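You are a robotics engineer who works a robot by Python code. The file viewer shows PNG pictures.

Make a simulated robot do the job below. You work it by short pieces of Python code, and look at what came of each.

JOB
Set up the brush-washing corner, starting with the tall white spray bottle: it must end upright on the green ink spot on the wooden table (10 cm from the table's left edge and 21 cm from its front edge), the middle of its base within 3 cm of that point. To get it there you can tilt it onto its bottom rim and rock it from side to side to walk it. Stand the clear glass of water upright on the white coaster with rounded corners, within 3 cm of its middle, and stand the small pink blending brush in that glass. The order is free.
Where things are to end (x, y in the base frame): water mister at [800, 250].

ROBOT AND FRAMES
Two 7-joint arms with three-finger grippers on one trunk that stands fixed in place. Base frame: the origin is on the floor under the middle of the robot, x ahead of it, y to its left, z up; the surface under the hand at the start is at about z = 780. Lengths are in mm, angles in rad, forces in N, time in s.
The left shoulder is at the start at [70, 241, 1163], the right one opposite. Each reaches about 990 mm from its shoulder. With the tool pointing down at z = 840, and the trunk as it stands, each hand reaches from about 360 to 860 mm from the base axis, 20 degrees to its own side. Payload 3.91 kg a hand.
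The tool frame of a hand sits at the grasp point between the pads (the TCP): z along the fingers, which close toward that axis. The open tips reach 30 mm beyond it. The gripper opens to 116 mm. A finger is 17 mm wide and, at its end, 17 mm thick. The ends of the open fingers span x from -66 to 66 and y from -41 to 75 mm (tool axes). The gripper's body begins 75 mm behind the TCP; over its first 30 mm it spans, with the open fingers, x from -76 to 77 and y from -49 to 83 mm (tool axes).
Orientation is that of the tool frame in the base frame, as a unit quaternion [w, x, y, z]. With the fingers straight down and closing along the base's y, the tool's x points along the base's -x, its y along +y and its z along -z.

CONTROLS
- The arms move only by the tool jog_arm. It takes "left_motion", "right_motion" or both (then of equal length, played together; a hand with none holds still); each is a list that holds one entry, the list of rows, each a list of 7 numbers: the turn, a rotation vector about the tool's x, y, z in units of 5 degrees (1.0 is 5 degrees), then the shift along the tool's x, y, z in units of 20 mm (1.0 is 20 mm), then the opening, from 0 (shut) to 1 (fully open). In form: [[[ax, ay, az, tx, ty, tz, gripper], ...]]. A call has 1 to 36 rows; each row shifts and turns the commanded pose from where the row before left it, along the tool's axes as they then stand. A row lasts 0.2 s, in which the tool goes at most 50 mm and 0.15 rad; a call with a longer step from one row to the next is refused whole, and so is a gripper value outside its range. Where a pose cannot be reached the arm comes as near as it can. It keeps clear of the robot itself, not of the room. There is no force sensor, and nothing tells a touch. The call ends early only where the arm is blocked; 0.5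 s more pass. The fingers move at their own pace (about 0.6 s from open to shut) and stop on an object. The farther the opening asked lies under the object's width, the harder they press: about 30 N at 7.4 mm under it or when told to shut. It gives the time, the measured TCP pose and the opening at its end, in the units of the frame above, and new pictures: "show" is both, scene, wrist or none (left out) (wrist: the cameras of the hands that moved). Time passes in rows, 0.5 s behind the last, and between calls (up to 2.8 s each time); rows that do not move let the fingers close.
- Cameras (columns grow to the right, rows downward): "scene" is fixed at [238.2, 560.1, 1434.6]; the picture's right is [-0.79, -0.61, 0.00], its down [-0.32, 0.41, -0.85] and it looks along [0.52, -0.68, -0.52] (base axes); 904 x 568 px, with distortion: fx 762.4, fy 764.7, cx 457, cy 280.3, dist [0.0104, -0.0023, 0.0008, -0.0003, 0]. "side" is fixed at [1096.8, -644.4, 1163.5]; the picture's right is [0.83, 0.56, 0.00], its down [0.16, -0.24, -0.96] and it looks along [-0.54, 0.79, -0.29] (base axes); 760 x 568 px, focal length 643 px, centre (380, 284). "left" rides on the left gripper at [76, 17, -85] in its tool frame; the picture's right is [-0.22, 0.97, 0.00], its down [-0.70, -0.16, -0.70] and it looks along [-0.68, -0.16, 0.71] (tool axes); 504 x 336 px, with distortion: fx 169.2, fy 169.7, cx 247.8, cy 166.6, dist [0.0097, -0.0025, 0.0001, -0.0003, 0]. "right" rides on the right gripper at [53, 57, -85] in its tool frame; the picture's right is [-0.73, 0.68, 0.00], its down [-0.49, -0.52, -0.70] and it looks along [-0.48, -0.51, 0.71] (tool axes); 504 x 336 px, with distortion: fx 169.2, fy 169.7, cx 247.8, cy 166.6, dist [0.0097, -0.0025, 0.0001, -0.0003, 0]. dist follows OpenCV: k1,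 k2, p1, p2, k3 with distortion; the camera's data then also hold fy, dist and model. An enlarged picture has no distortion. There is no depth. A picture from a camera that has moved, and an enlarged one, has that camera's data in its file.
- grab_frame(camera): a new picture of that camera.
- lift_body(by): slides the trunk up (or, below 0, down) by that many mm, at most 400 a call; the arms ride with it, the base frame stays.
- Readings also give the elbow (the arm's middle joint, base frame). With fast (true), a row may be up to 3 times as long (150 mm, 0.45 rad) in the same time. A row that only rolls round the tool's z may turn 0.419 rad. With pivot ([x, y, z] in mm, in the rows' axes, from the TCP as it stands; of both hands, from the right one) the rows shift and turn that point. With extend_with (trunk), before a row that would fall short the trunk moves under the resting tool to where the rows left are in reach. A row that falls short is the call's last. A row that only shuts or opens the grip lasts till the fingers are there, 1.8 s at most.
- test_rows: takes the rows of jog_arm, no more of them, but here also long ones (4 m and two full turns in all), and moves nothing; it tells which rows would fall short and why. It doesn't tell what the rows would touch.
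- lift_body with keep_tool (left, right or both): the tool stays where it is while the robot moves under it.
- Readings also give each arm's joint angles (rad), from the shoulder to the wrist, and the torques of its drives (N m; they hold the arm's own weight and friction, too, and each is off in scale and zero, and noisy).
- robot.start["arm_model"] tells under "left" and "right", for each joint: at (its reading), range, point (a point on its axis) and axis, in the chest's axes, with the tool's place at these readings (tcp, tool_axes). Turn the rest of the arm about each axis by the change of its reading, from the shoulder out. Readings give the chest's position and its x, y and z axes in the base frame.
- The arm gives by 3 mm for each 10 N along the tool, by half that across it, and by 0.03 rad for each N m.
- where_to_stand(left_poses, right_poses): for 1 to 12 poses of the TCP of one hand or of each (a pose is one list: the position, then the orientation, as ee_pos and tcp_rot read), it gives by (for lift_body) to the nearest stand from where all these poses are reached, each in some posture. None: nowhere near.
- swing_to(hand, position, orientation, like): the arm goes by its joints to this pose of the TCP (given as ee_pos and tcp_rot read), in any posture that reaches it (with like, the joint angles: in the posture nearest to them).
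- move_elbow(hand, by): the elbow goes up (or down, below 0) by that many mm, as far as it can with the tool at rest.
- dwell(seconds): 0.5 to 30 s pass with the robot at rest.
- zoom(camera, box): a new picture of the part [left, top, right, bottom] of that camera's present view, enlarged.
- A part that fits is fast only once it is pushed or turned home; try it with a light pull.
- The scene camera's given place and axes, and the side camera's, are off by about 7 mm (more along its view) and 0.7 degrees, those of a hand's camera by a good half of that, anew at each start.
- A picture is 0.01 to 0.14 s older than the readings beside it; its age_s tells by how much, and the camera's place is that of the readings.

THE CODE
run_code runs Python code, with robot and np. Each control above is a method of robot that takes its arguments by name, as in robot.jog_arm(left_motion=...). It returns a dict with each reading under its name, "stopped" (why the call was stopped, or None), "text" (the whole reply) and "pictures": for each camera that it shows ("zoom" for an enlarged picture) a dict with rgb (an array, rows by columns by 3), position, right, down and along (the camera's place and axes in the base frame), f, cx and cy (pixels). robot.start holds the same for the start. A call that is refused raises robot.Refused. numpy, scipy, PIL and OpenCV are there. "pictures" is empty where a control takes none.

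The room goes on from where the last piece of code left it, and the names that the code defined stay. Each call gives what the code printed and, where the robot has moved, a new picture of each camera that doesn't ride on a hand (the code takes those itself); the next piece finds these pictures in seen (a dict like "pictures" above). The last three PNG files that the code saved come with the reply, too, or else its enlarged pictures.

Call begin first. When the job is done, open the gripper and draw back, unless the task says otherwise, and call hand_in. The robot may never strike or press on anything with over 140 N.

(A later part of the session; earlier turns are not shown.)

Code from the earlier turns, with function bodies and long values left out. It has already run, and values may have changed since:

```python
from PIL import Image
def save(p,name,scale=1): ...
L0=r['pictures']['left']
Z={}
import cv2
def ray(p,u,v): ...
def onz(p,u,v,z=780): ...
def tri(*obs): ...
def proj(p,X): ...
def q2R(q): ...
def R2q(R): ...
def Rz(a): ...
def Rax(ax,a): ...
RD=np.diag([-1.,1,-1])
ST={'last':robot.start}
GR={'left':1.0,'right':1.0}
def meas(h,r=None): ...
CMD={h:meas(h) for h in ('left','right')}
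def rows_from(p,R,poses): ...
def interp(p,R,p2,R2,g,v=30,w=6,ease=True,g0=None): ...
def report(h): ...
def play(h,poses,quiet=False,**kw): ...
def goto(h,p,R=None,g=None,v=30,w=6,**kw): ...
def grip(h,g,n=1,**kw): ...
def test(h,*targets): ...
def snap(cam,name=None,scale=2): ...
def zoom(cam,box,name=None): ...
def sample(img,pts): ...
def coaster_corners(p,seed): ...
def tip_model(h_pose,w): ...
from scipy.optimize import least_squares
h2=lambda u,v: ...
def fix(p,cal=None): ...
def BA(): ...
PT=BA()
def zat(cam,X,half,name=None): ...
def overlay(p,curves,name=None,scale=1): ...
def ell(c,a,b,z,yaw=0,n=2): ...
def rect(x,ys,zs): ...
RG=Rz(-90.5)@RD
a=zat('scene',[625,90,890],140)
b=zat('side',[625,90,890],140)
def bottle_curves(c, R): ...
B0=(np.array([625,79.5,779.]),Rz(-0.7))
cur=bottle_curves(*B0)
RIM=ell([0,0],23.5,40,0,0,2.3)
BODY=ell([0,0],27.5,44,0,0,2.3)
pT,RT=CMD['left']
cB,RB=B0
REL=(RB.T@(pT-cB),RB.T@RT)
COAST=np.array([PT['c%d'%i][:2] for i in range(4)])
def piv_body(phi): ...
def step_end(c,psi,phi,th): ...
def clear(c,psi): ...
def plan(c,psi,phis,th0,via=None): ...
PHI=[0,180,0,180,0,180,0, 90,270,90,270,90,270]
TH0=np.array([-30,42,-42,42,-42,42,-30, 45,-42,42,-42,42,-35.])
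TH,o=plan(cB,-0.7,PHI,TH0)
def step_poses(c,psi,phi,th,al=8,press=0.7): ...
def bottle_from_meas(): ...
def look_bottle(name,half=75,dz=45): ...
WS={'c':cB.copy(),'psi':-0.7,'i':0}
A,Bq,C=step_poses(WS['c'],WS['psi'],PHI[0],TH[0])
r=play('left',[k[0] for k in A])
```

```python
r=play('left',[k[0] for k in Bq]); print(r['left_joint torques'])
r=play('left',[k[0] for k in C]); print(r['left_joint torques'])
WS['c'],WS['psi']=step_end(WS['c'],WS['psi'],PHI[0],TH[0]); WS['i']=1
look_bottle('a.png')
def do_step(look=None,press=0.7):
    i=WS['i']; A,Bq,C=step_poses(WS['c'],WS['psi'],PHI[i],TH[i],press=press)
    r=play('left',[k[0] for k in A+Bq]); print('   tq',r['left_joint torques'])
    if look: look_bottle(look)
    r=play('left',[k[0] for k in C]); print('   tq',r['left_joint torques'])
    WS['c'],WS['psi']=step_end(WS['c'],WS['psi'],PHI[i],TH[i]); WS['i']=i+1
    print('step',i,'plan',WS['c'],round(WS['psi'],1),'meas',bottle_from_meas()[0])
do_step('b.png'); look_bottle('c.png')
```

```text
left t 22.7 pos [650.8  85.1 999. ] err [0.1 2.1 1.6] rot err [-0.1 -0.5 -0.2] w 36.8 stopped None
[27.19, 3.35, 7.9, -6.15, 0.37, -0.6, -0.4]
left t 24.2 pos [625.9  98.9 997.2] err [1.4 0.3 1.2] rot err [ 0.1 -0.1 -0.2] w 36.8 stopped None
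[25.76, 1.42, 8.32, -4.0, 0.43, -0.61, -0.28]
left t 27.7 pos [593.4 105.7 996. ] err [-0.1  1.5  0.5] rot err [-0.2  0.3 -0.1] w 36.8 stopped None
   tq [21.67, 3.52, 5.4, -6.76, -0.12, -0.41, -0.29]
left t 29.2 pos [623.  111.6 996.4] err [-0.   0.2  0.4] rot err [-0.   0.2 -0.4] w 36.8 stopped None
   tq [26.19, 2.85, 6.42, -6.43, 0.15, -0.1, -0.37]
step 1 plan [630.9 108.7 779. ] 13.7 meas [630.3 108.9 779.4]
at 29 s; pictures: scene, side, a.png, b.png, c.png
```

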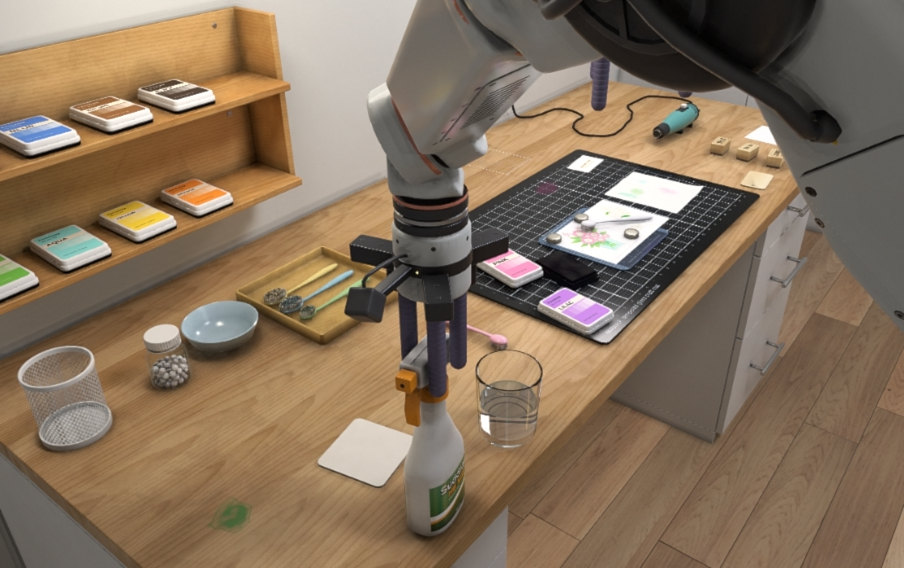

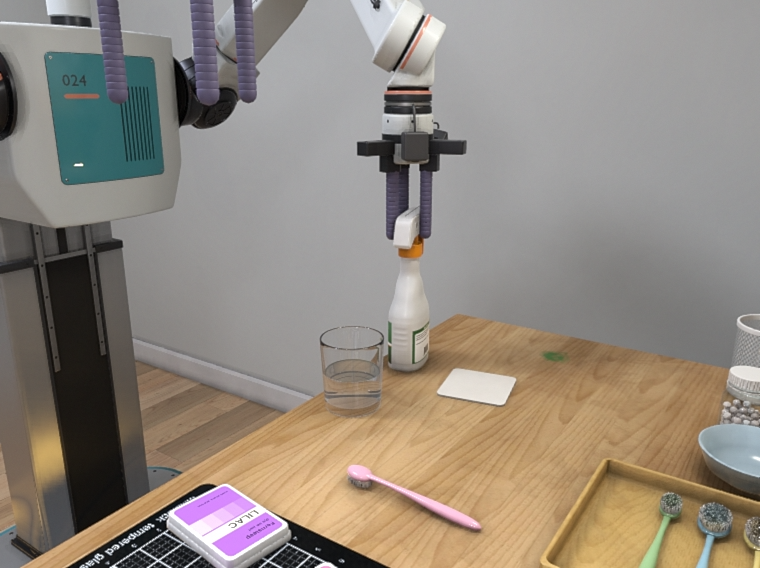

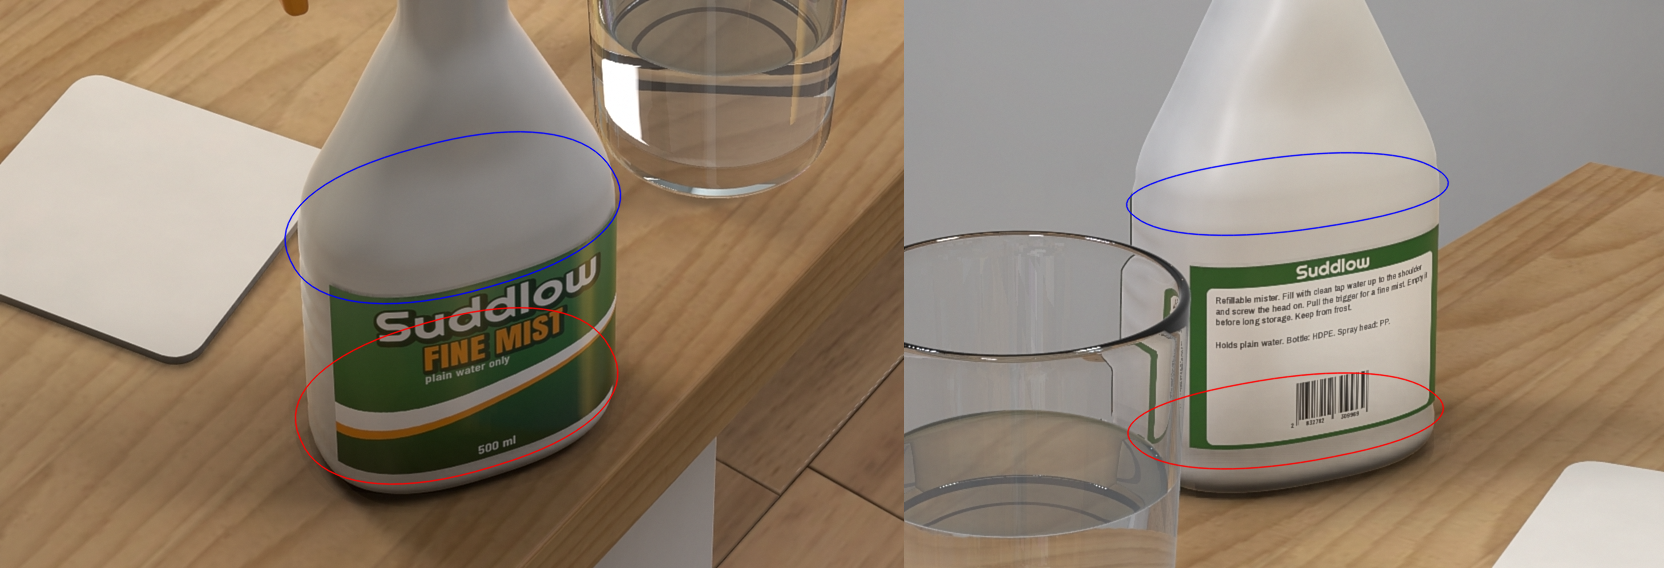

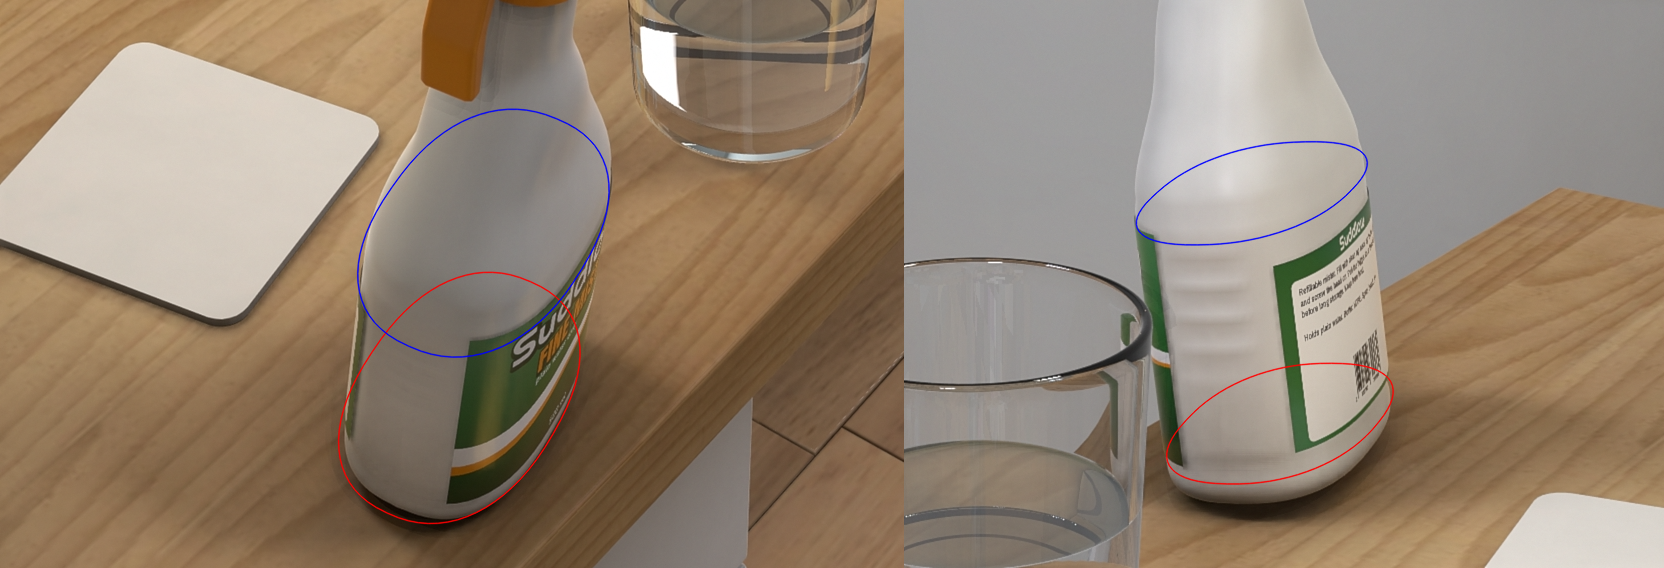

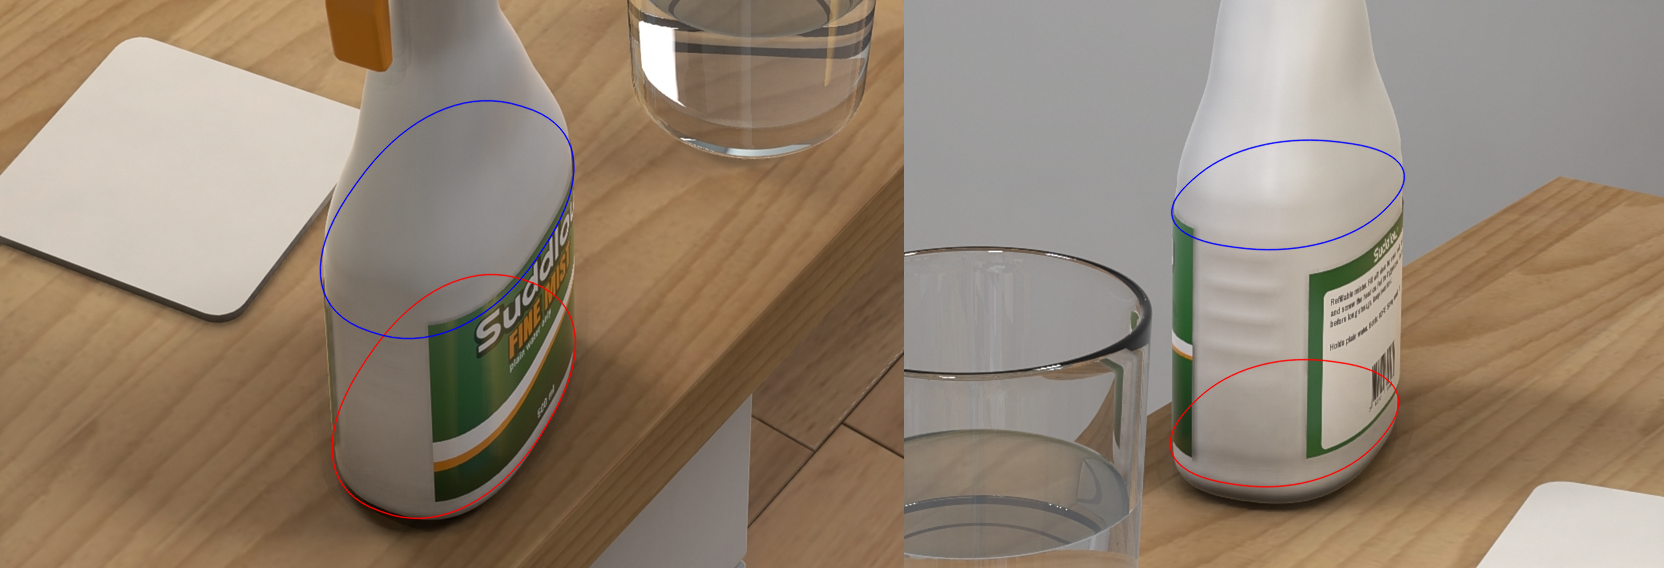

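```python
RIM=ell([0,0],23.5,37,0,0,2.4)
def bottle_curves(c,R):
    cs=[ell([0,0],23.5,37,0,0,2.4),ell([0,0],27,41.5,7,0,2.5),ell([0,0],27,41.5,71,0,2.5),ell([0,0],16.5,16.5,179),np.array([[0,-25.2,222.7],[0,40.7,225.9]])]
    return [k@R.T+c for k in cs]
i=WS['i']; th,o=plan(WS['c'],WS['psi'],PHI[i:],TH[i:]); TH[i:]=th
for f,t,k in zip(PHI[i:],th,o): print(f,round(t,1),k[0],round(k[1],1),np.round(clear(*k),1))
do_step();do_step();do_step('a.png');do_step();do_step()
look_bottle('b.png')
overlay(snap('left'),bottle_curves(*bottle_from_meas()),'c.png',2);
```

```text
0 -44.5 [633.6 126.3 779. ] -30.8 [34.8  9.4]
180 44.5 [636.2 143.9 779. ] 13.6 [34.3 16.8]
0 -42.2 [638.4 160.7 779. ] -28.6 [44.2 14.9]
180 46.7 [640.1 179.3 779. ] 18.1 [40.7 19.6]
0 -27.6 [639.3 190.4 779. ] -9.5 [55.5 20.7]
90 51.8 [670.3 199.6 779. ] 42.3 [39.4 42.9]
270 -43.4 [696.  209.2 779. ] -1.1 [41.2 78.4]
90 46.1 [722.8 220.  779. ] 45.0 [48.9 94.7]
270 -46.1 [749.7 230.8 779. ] -1.2 [ 51.1 132.2]
90 43.4 [775.3 240.4 779. ] 42.2 [ 59.7 147.9]
270 -41.9 [800. 250. 779.] 0.3 [ 65.5 182.5]
left t 32.6 pos [655.6 118.9 998.9] err [-0.4  0.8  1.5] rot err [ 0.4 -0.1 -0. ] w 36.8 stopped None
   tq [27.55, 2.55, 8.76, -6.75, 0.28, -0.24, -0.36]
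left t 33.9 pos [630.6 134.6 997. ] err [0.8 0.9 1. ] rot err [ 0.  -0.3 -0.1] w 36.8 stopped None
   tq [25.52, -0.29, 9.12, -5.46, 0.44, -0.52, -0.27]
step 2 plan [633.6 126.3 779. ] -30.8 meas [635.3 127.2 780. ]
left t 37.5 pos [597.9 141.  997.2] err [-0.9  1.6  1.7] rot err [-0.2 -0.1 -0.2] w 36.8 stopped None
   tq [21.98, 1.57, 6.59, -6.68, -0.06, -0.52, -0.42]
left t 39.0 pos [630.1 147.3 997.2] err [1.8 0.8 1.2] rot err [-0.   0.2 -0.2] w 36.8 stopped None
   tq [25.19, 0.65, 7.29, -6.8, 0.08, -0.23, -0.3]
step 3 plan [636.2 143.9 779. ] 13.6 meas [637.4 144.6 780.2]
left t 42.4 pos [660. 154. 999.] err [-1.1  0.6  1.6] rot err [ 0.2 -0.3 -0.1] w 36.8 stopped None
   tq [27.36, 0.41, 8.72, -5.68, 0.38, -0.55, -0.4]
left t 43.9 pos [635.5 168.8 998.2] err [1.1 0.8 2.2] rot err [-0.1 -0.3 -0.2] w 36.8 stopped None
   tq [25.22, -0.97, 9.44, -5.04, 0.36, -0.41, -0.34]
step 4 plan [638.4 160.7 779. ] -28.6 meas [640.7 161.2 781.2]
left t 47.5 pos [602.8 172.4 995.9] err [-0.4  0.6  0.4] rot err [-0.4 -0.1 -0.1] w 36.8 stopped None
   tq [22.22, -1.03, 6.87, -5.25, 0.06, -0.37, -0.31]
left t 48.7 pos [631.3 182.5 997.4] err [-0.8  1.2  1.4] rot err [ 0.1  0.1 -0.2] w 36.8 stopped None
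   tq [25.95, -0.53, 7.92, -6.62, -0.03, -0.17, -0.4]
step 5 plan [640.1 179.3 779. ] 18.1 meas [639.  180.7 780.4]
left t 51.4 pos [663.2 192.2 998.6] err [0.1 1.3 1.2] rot err [ 0.1  0.1 -0.3] w 36.8 stopped None
   tq [26.46, -1.47, 7.96, -4.87, -0.03, -0.42, -0.3]
left t 52.8 pos [632.6 197.3 997.2] err [-0.5  1.3  1.2] rot err [-0.  -0.2 -0.3] w 36.8 stopped None
   tq [24.14, -1.24, 9.43, -3.22, 0.53, -0.38, -0.34]
step 6 plan [639.3 190.4 779. ] -9.5 meas [639.4 191.7 780.2]
at 53 s; pictures: scene, side, a.png, b.png, c.png
```

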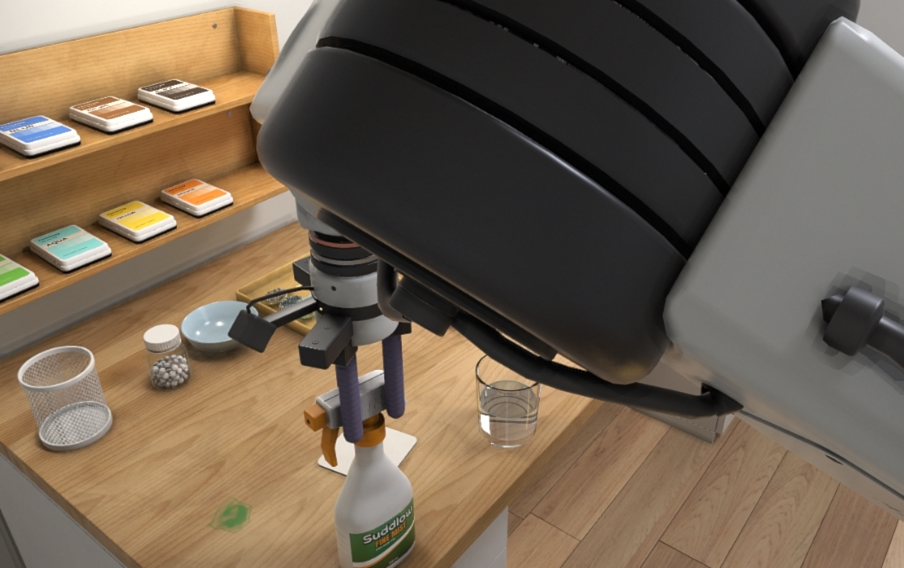

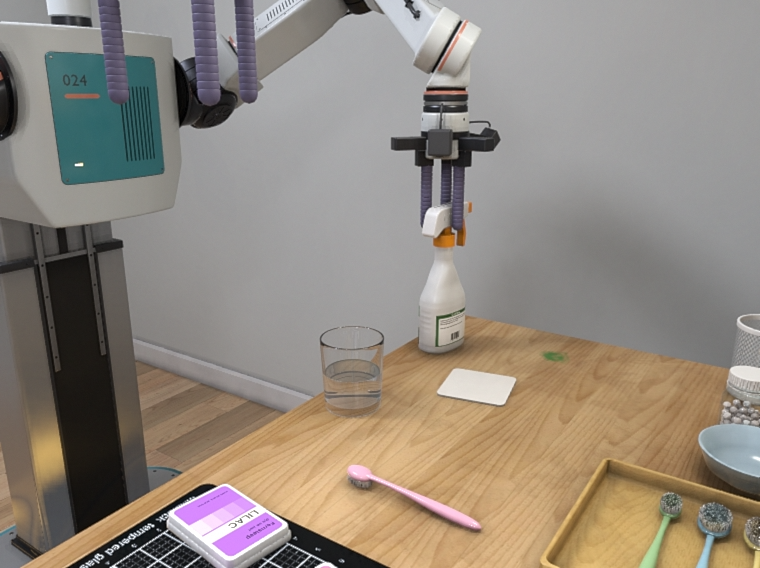

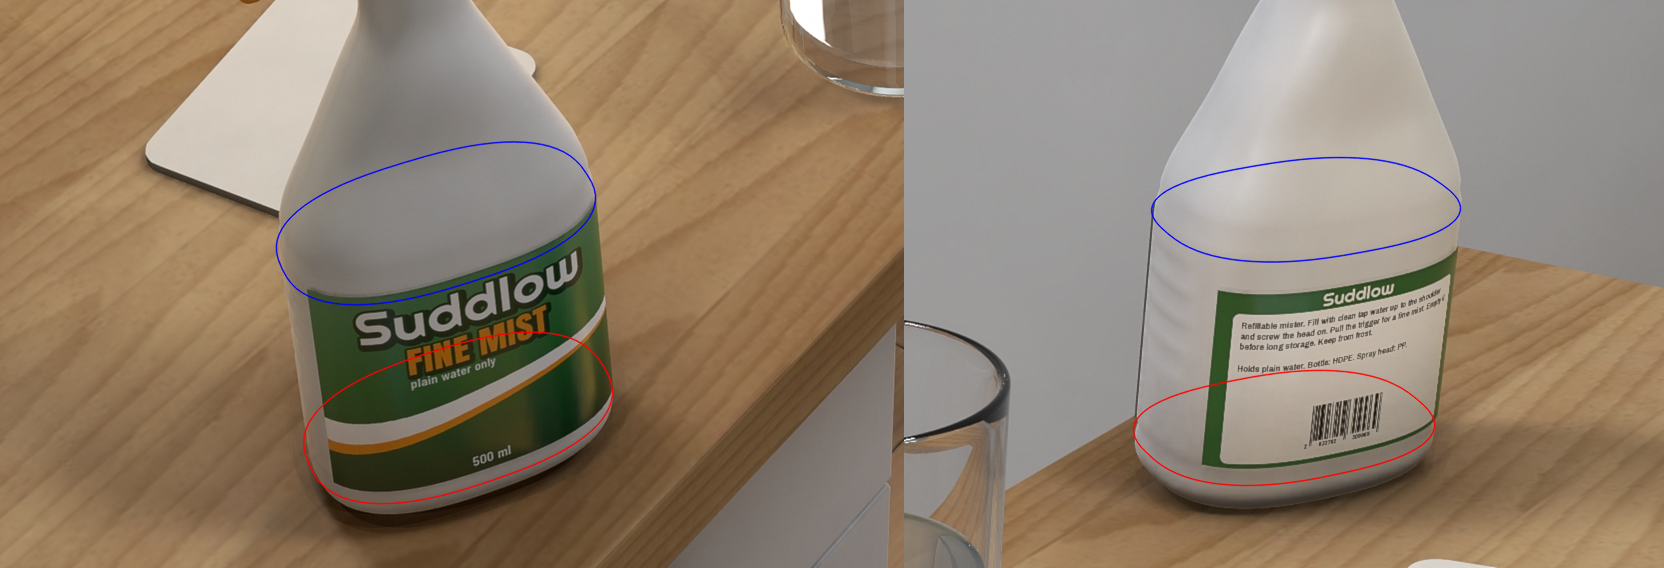

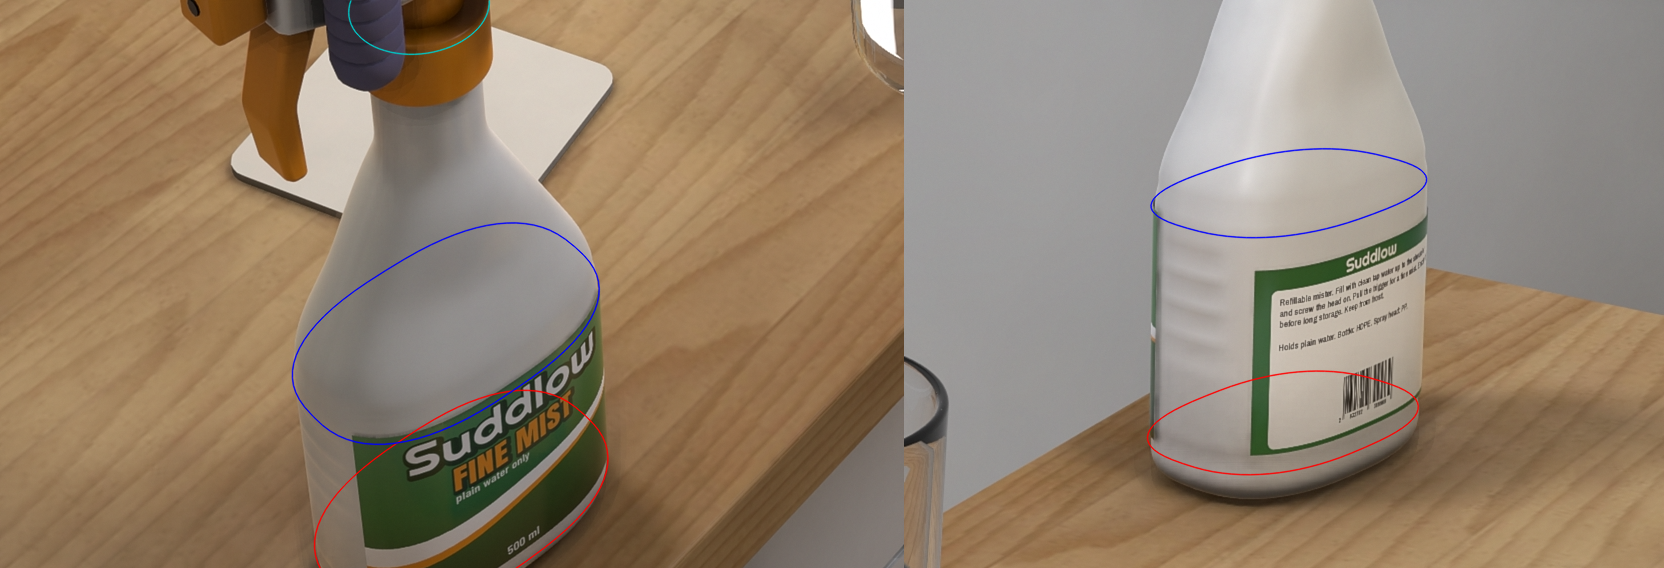

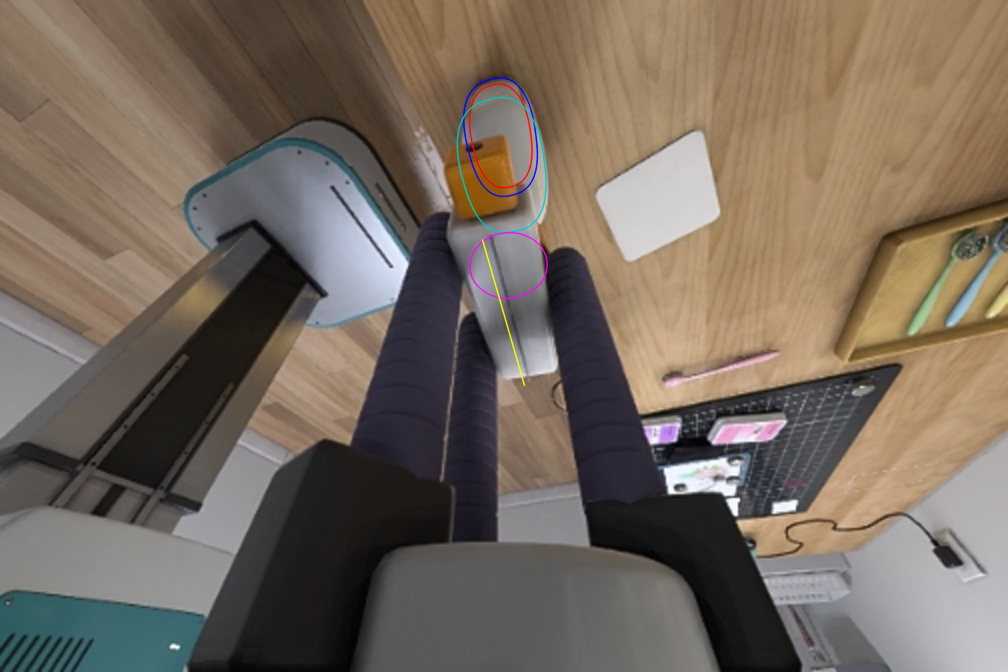

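```python
print(ST['last']['left_elbow'],ST['last']['left_joint angles'])
print(onz(fix(L0),*h2(730,200),0),onz(fix(L0),*h2(778,5),0))
test('left',([690,230,996],Rz(-45)@RD),([800,285,996],Rz(-50)@RD),([820,220,996],Rz(-90)@RD))
```

```text
[328.4, 406.4, 1369.3] [2.321, 0.515, 0.66, 1.656, -0.538, -1.333, -0.677]
[1283.5  992.3    0. ] [736.3 981.2   0. ]
every row is in reach
at 53 s; pictures: scene, side
```

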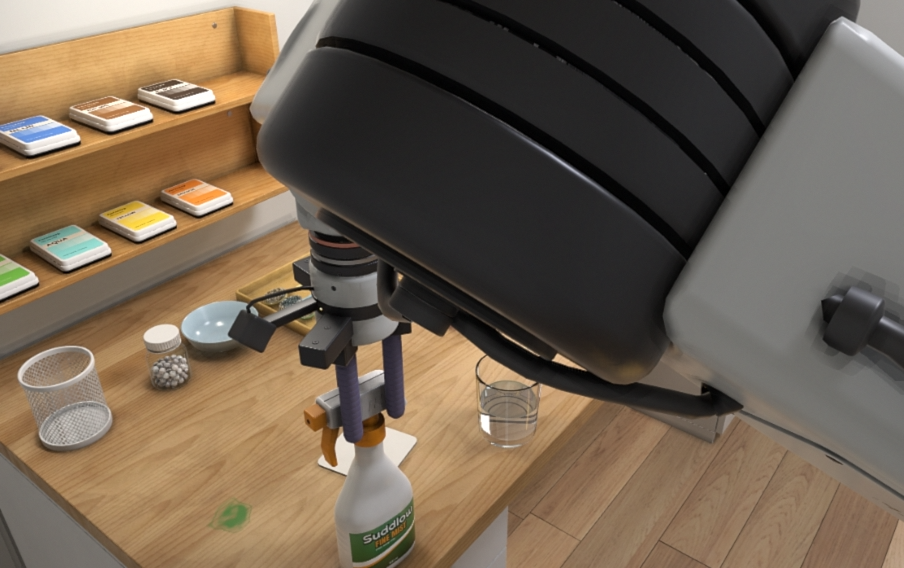

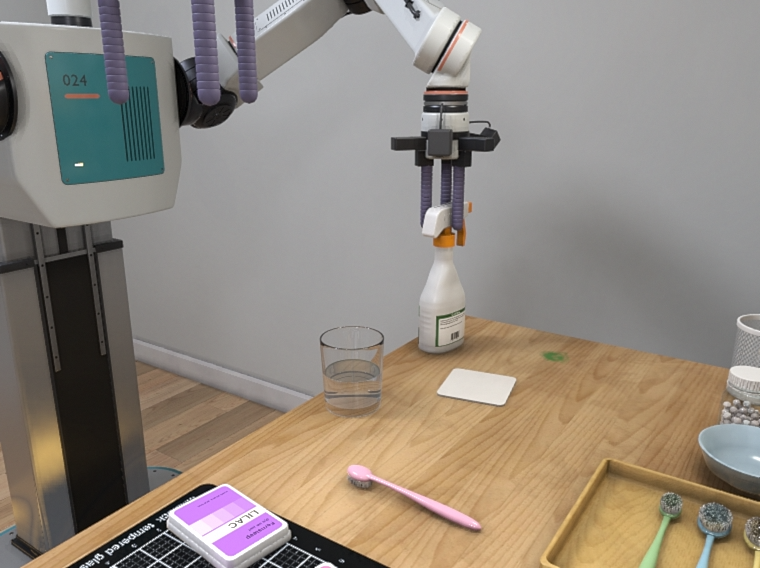

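```python
do_step('a.png'); print(ST['last']['left_elbow'])
do_step('b.png'); print(ST['last']['left_elbow'])
look_bottle('c.png')
```

```text
left t 56.8 pos [641.6 222.9 998.5] err [0.  2.2 0.8] rot err [ 0.2  0.4 -0. ] w 36.8 stopped None
   tq [23.22, -2.07, 7.6, -6.71, 0.23, -0.03, -0.47]
left t 58.2 pos [661.5 197.4 995.6] err [-0.6 -0.7 -0.4] rot err [ 0.3  0.  -0. ] w 36.8 stopped None
   tq [26.02, -1.34, 7.04, -6.48, 0.18, -0.37, -0.37]
step 7 plan [670.3 199.6 779. ] 42.3 meas [669.6 199.8 778.6]
[339.5, 349.3, 1396.0]
left t 61.6 pos [ 688.1  183.3 1000.6] err [-0.3  0.2  1.6] rot err [-0.1  0.1  0.1] w 36.8 stopped None
   tq [26.05, 0.35, 6.67, -5.68, -0.13, -0.72, -0.44]
left t 63.0 pos [689.4 214.9 997.2] err [0.4 1.2 1.2] rot err [-0.3 -0.2 -0.4] w 36.8 stopped None
   tq [27.28, -0.84, 8.32, -5.63, -0.18, -0.69, -0.35]
step 8 plan [696.  209.2 779. ] -1.1 meas [696.9 209.1 780.2]
[355.6, 388.0, 1349.3]
at 63 s; pictures: scene, side, a.png, b.png, c.png
```

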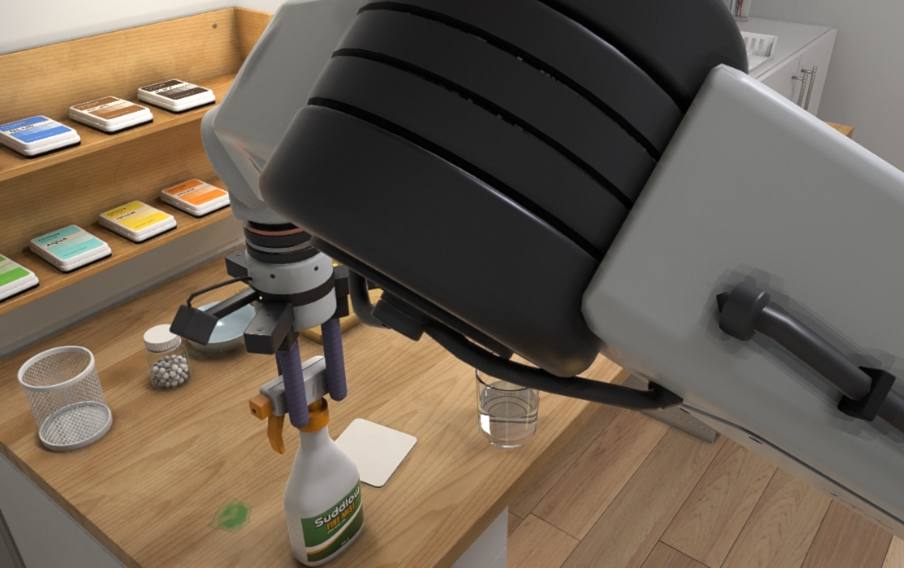

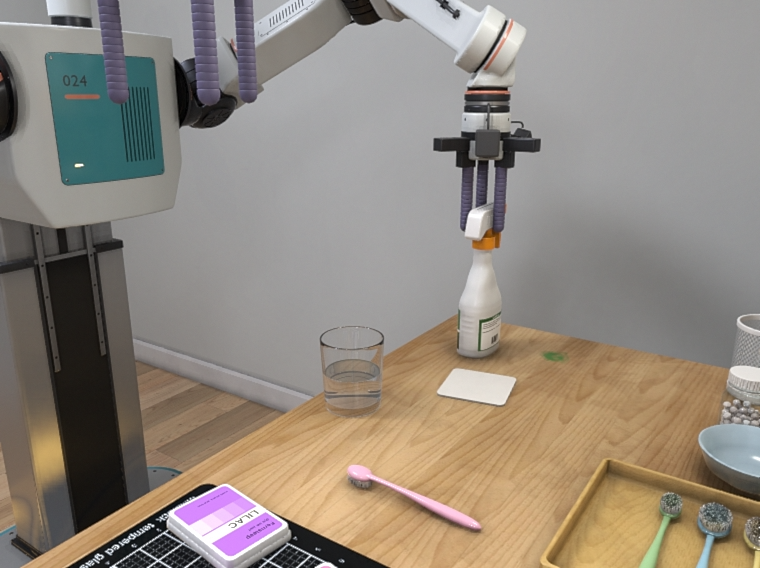

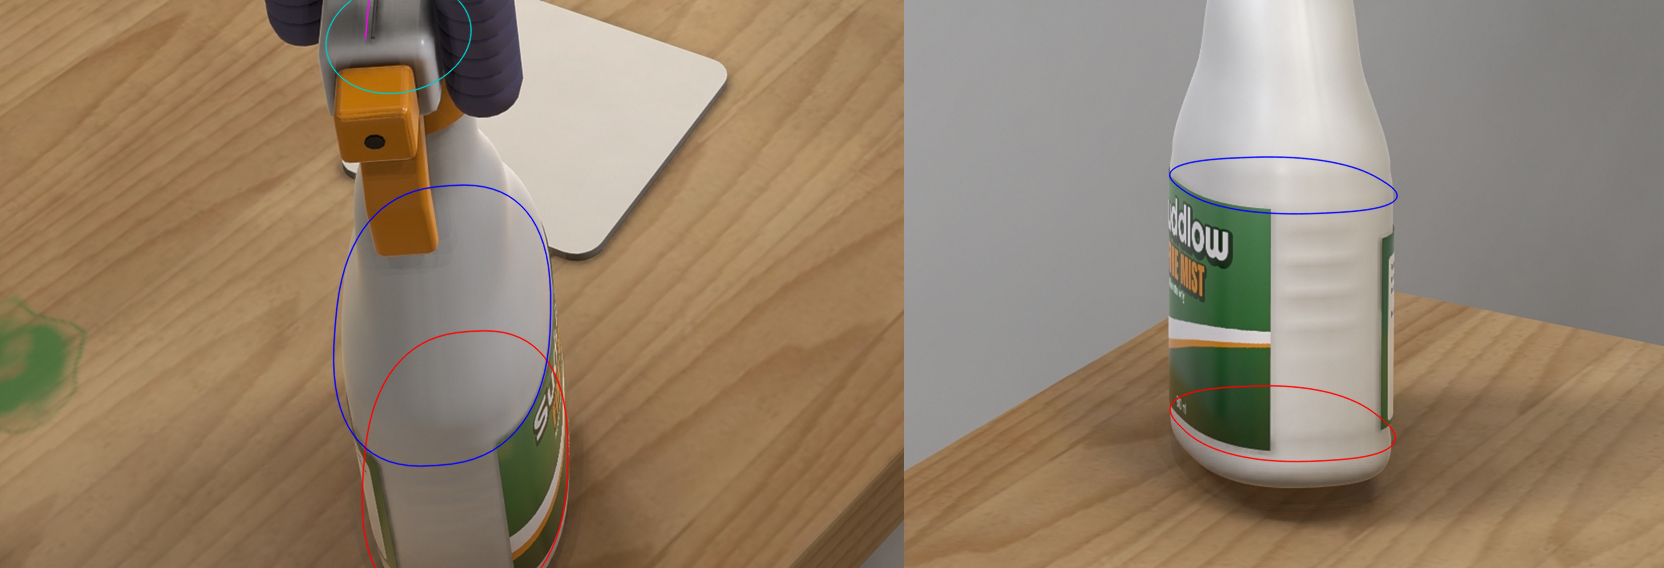

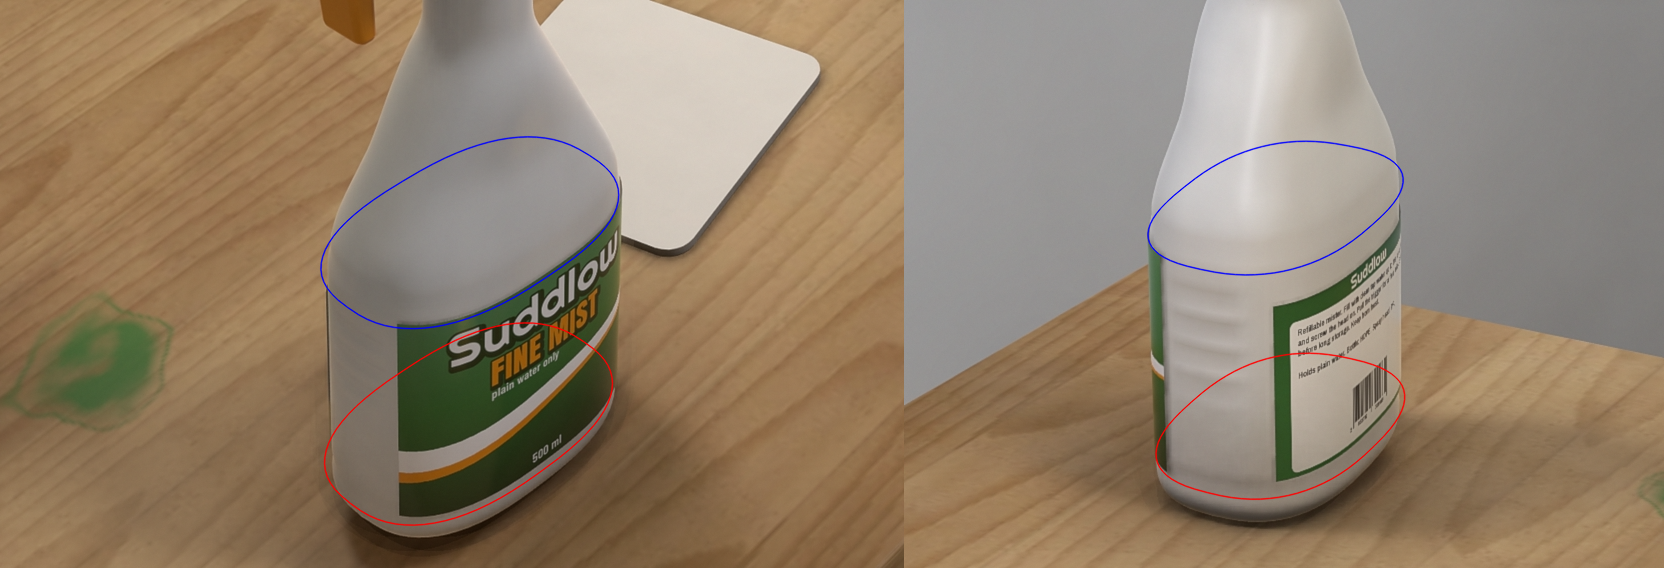

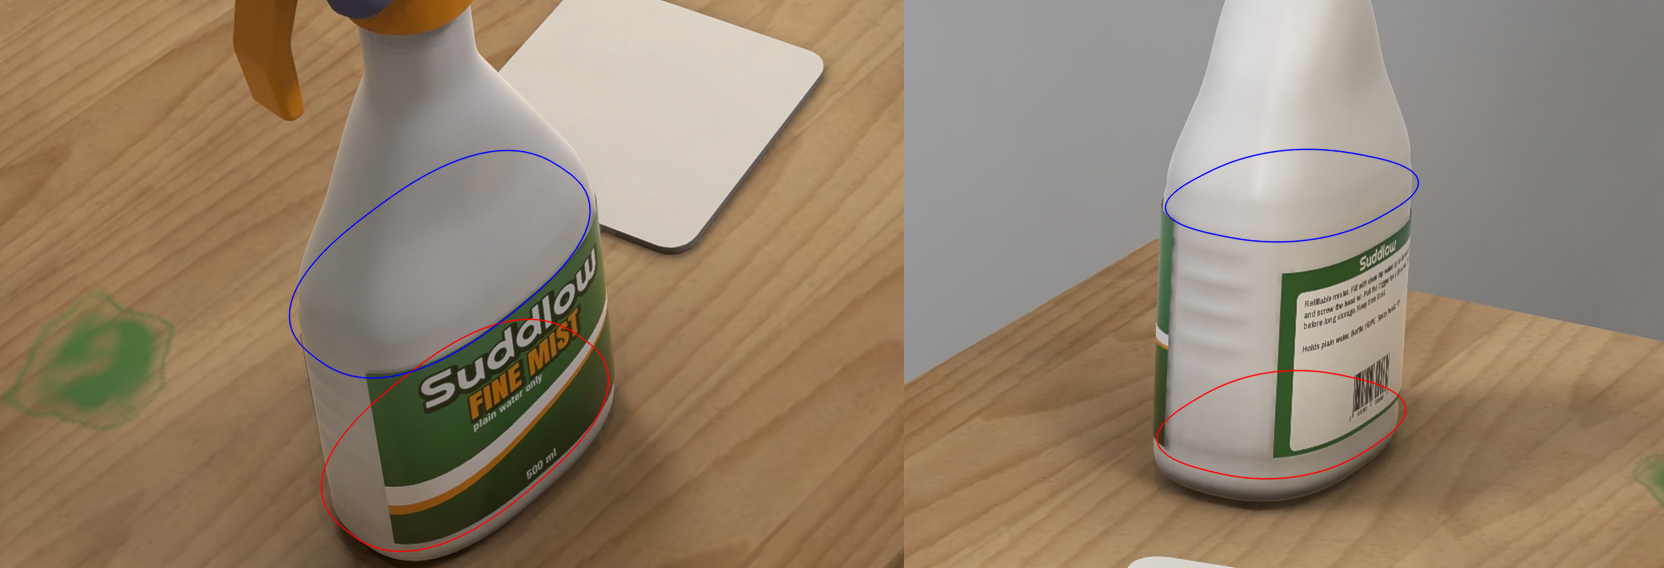

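```python
for k in range(4):
    do_step(); print(ST['last']['left_elbow'])
look_bottle('a.png',150,110)
overlay(snap('left'),bottle_curves(*bottle_from_meas()),'c.png',2);
```

```text
left t 66.3 pos [692.5 242.  999.3] err [-0.7  2.3  1.6] rot err [ 0.2  0.5 -0.2] w 36.8 stopped None
   tq [24.03, -2.99, 6.93, -4.92, 0.15, -0.09, -0.4]
left t 67.6 pos [713.5 219.8 997.3] err [-1.2  1.7  1.3] rot err [-0.3  0.2  0. ] w 36.8 stopped None
   tq [29.26, -0.73, 6.45, -7.45, 0.11, -0.32, -0.4]
step 9 plan [722.8 220.  779. ] 45.0 meas [720.7 220.6 780.3]
[363.2, 345.2, 1364.8]
left t 71.2 pos [741.8 206.5 999.7] err [-0.4  1.7  0.7] rot err [ 0.   0.  -0.1] w 31.0 stopped None
   tq [31.11, -0.64, 8.32, -6.84, -0.08, -0.58, -0.27]
left t 72.6 pos [ 742.4  233.6 1005.9] err [-0.4 -1.8  9.9] rot err [0.6 0.1 0.1] w 31.0 stopped None
   tq [20.09, 0.1, 3.31, -3.37, -0.43, -0.21, -0.34]
step 10 plan [749.7 230.8 779. ] -1.2 meas [749.1 231.2 788.9]
[383.6, 367.6, 1323.3]
left t 76.1 pos [ 746.8  262.8 1007.6] err [0.1 1.3 9.9] rot err [ 0.2 -0.4 -0.4] w 30.4 stopped None
   tq [17.29, -2.33, 2.74, -1.74, 0.04, -0.5, -0.2]
left t 77.4 pos [ 768.3  238.6 1005.9] err [ 1.1 -0.3  9.9] rot err [ 0.4 -0.2 -0. ] w 30.4 stopped None
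   tq [21.69, 1.25, 3.34, -3.4, -0.3, -0.34, -0.33]
step 11 plan [775.3 240.4 779. ] 42.2 meas [777.2 241.6 788.9]
[393.4, 328.5, 1324.7]
left t 80.9 pos [791.9 224.9 999. ] err [-1.2  1.1  0. ] rot err [ 0.   0.4 -0.3] w 30.4 stopped None
   tq [34.62, 0.58, 5.84, -6.73, -0.34, -0.46, -0.39]
left t 82.3 pos [ 792.5  253.5 1004.5] err [-0.4 -0.9  8.5] rot err [0.6 0.  0. ] w 30.4 stopped None
   tq [22.54, 0.72, 2.94, -3.13, -0.02, 0.0, -0.38]
step 12 plan [800. 250. 779.] 0.3 meas [799.6 251.6 787.5]
[410.4, 328.8, 1286.1]
at 82 s; pictures: scene, side, a.png, c.png
```

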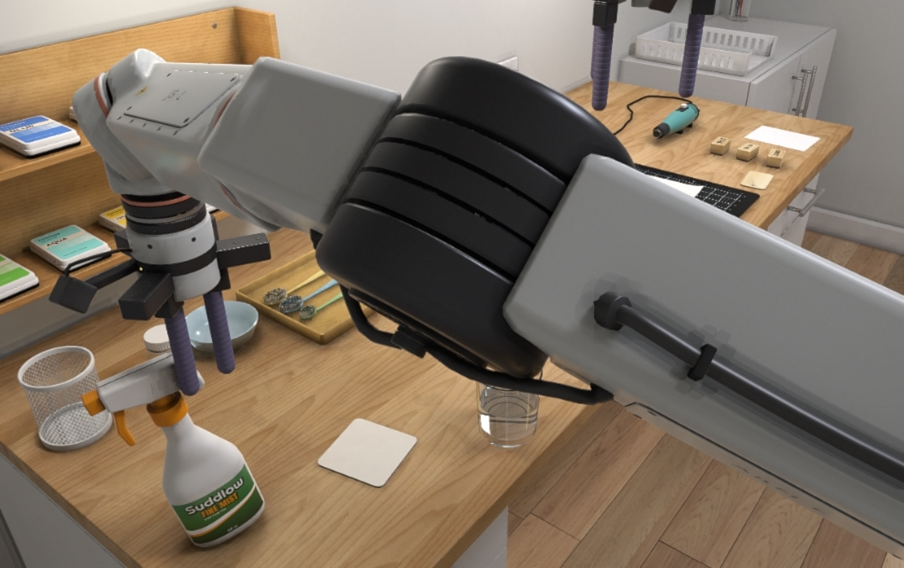

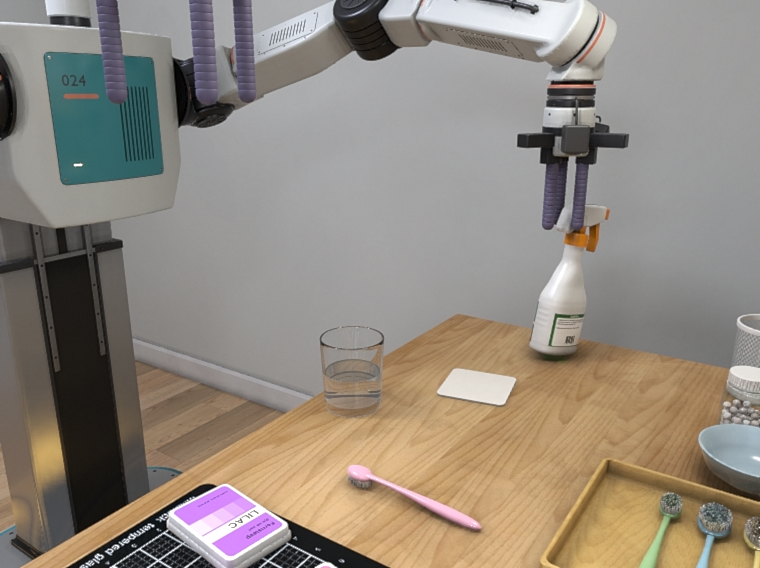

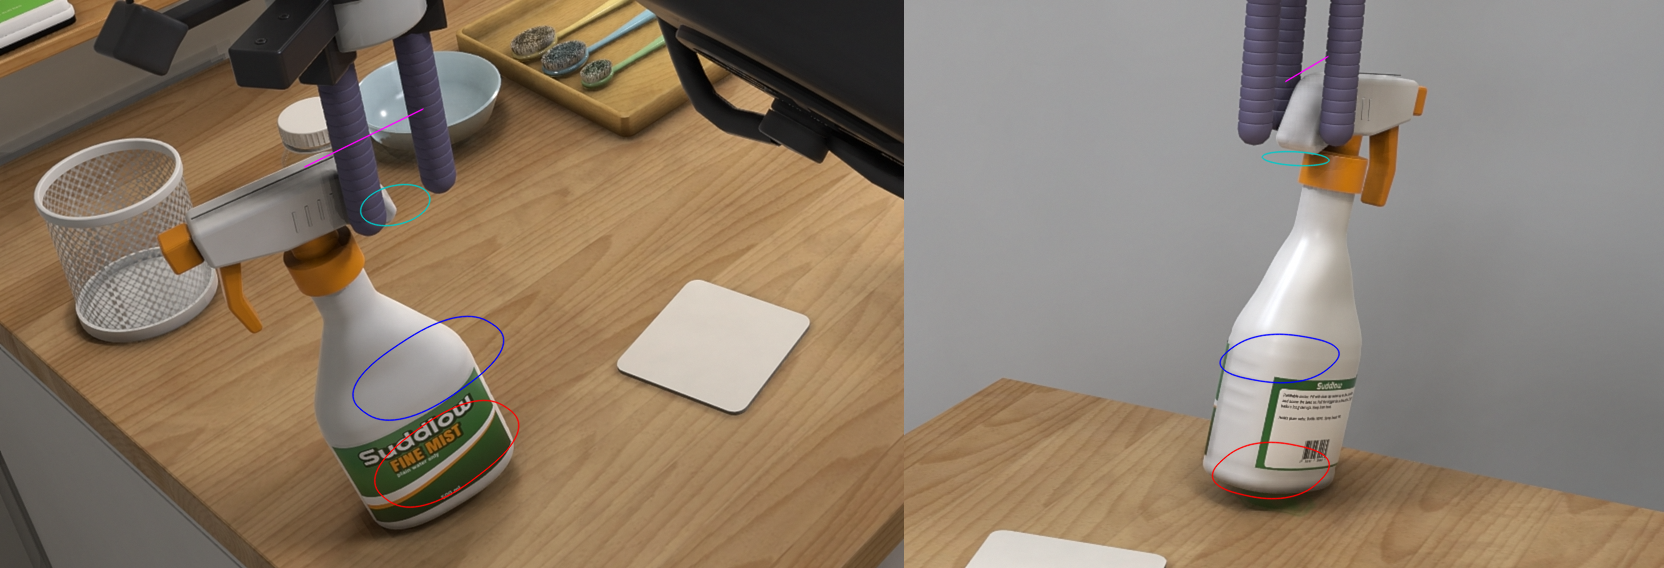

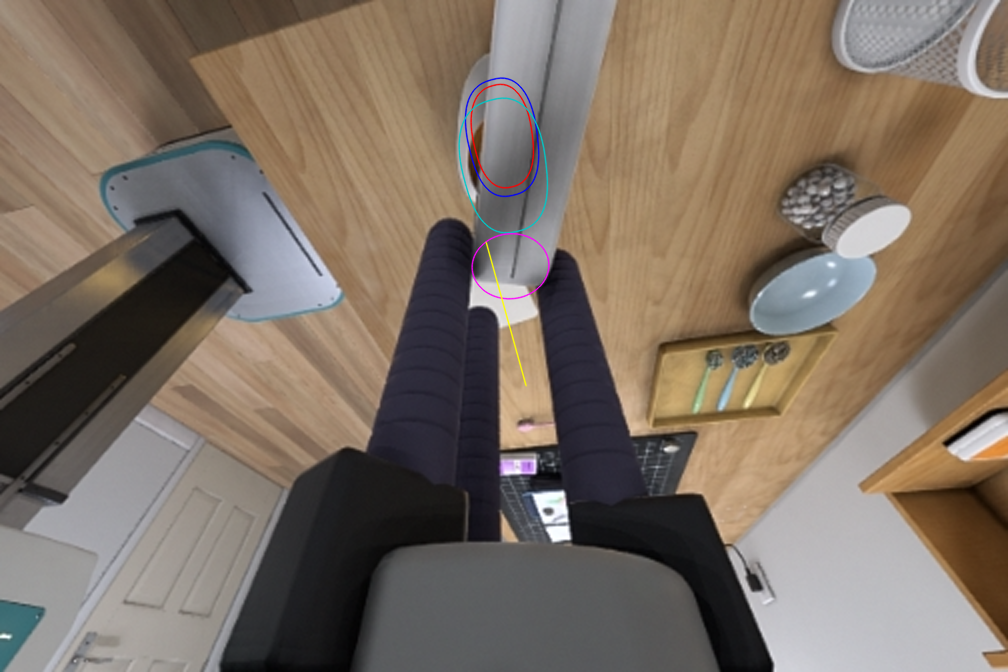

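```python
Z['e1']=zat('scene',[805,275,890],135);Z['e2']=zat('side',[805,275,890],135)
Z['e3']=zat('scene',[812,285,970],55);Z['e4']=zat('side',[812,285,970],55)
Image.fromarray(np.hstack([Z['e3']['rgb'][:568],Z['e4']['rgb']])).save('a.png')
Z['e5']=zat('scene',[803,258,815],55);Z['e6']=zat('side',[803,258,815],55)
Image.fromarray(np.hstack([Z['e5']['rgb'][:568],Z['e6']['rgb']])).save('b.png')
Z['e7']=snap('left')
```

```text
at 82 s; pictures: a.png, b.png
```

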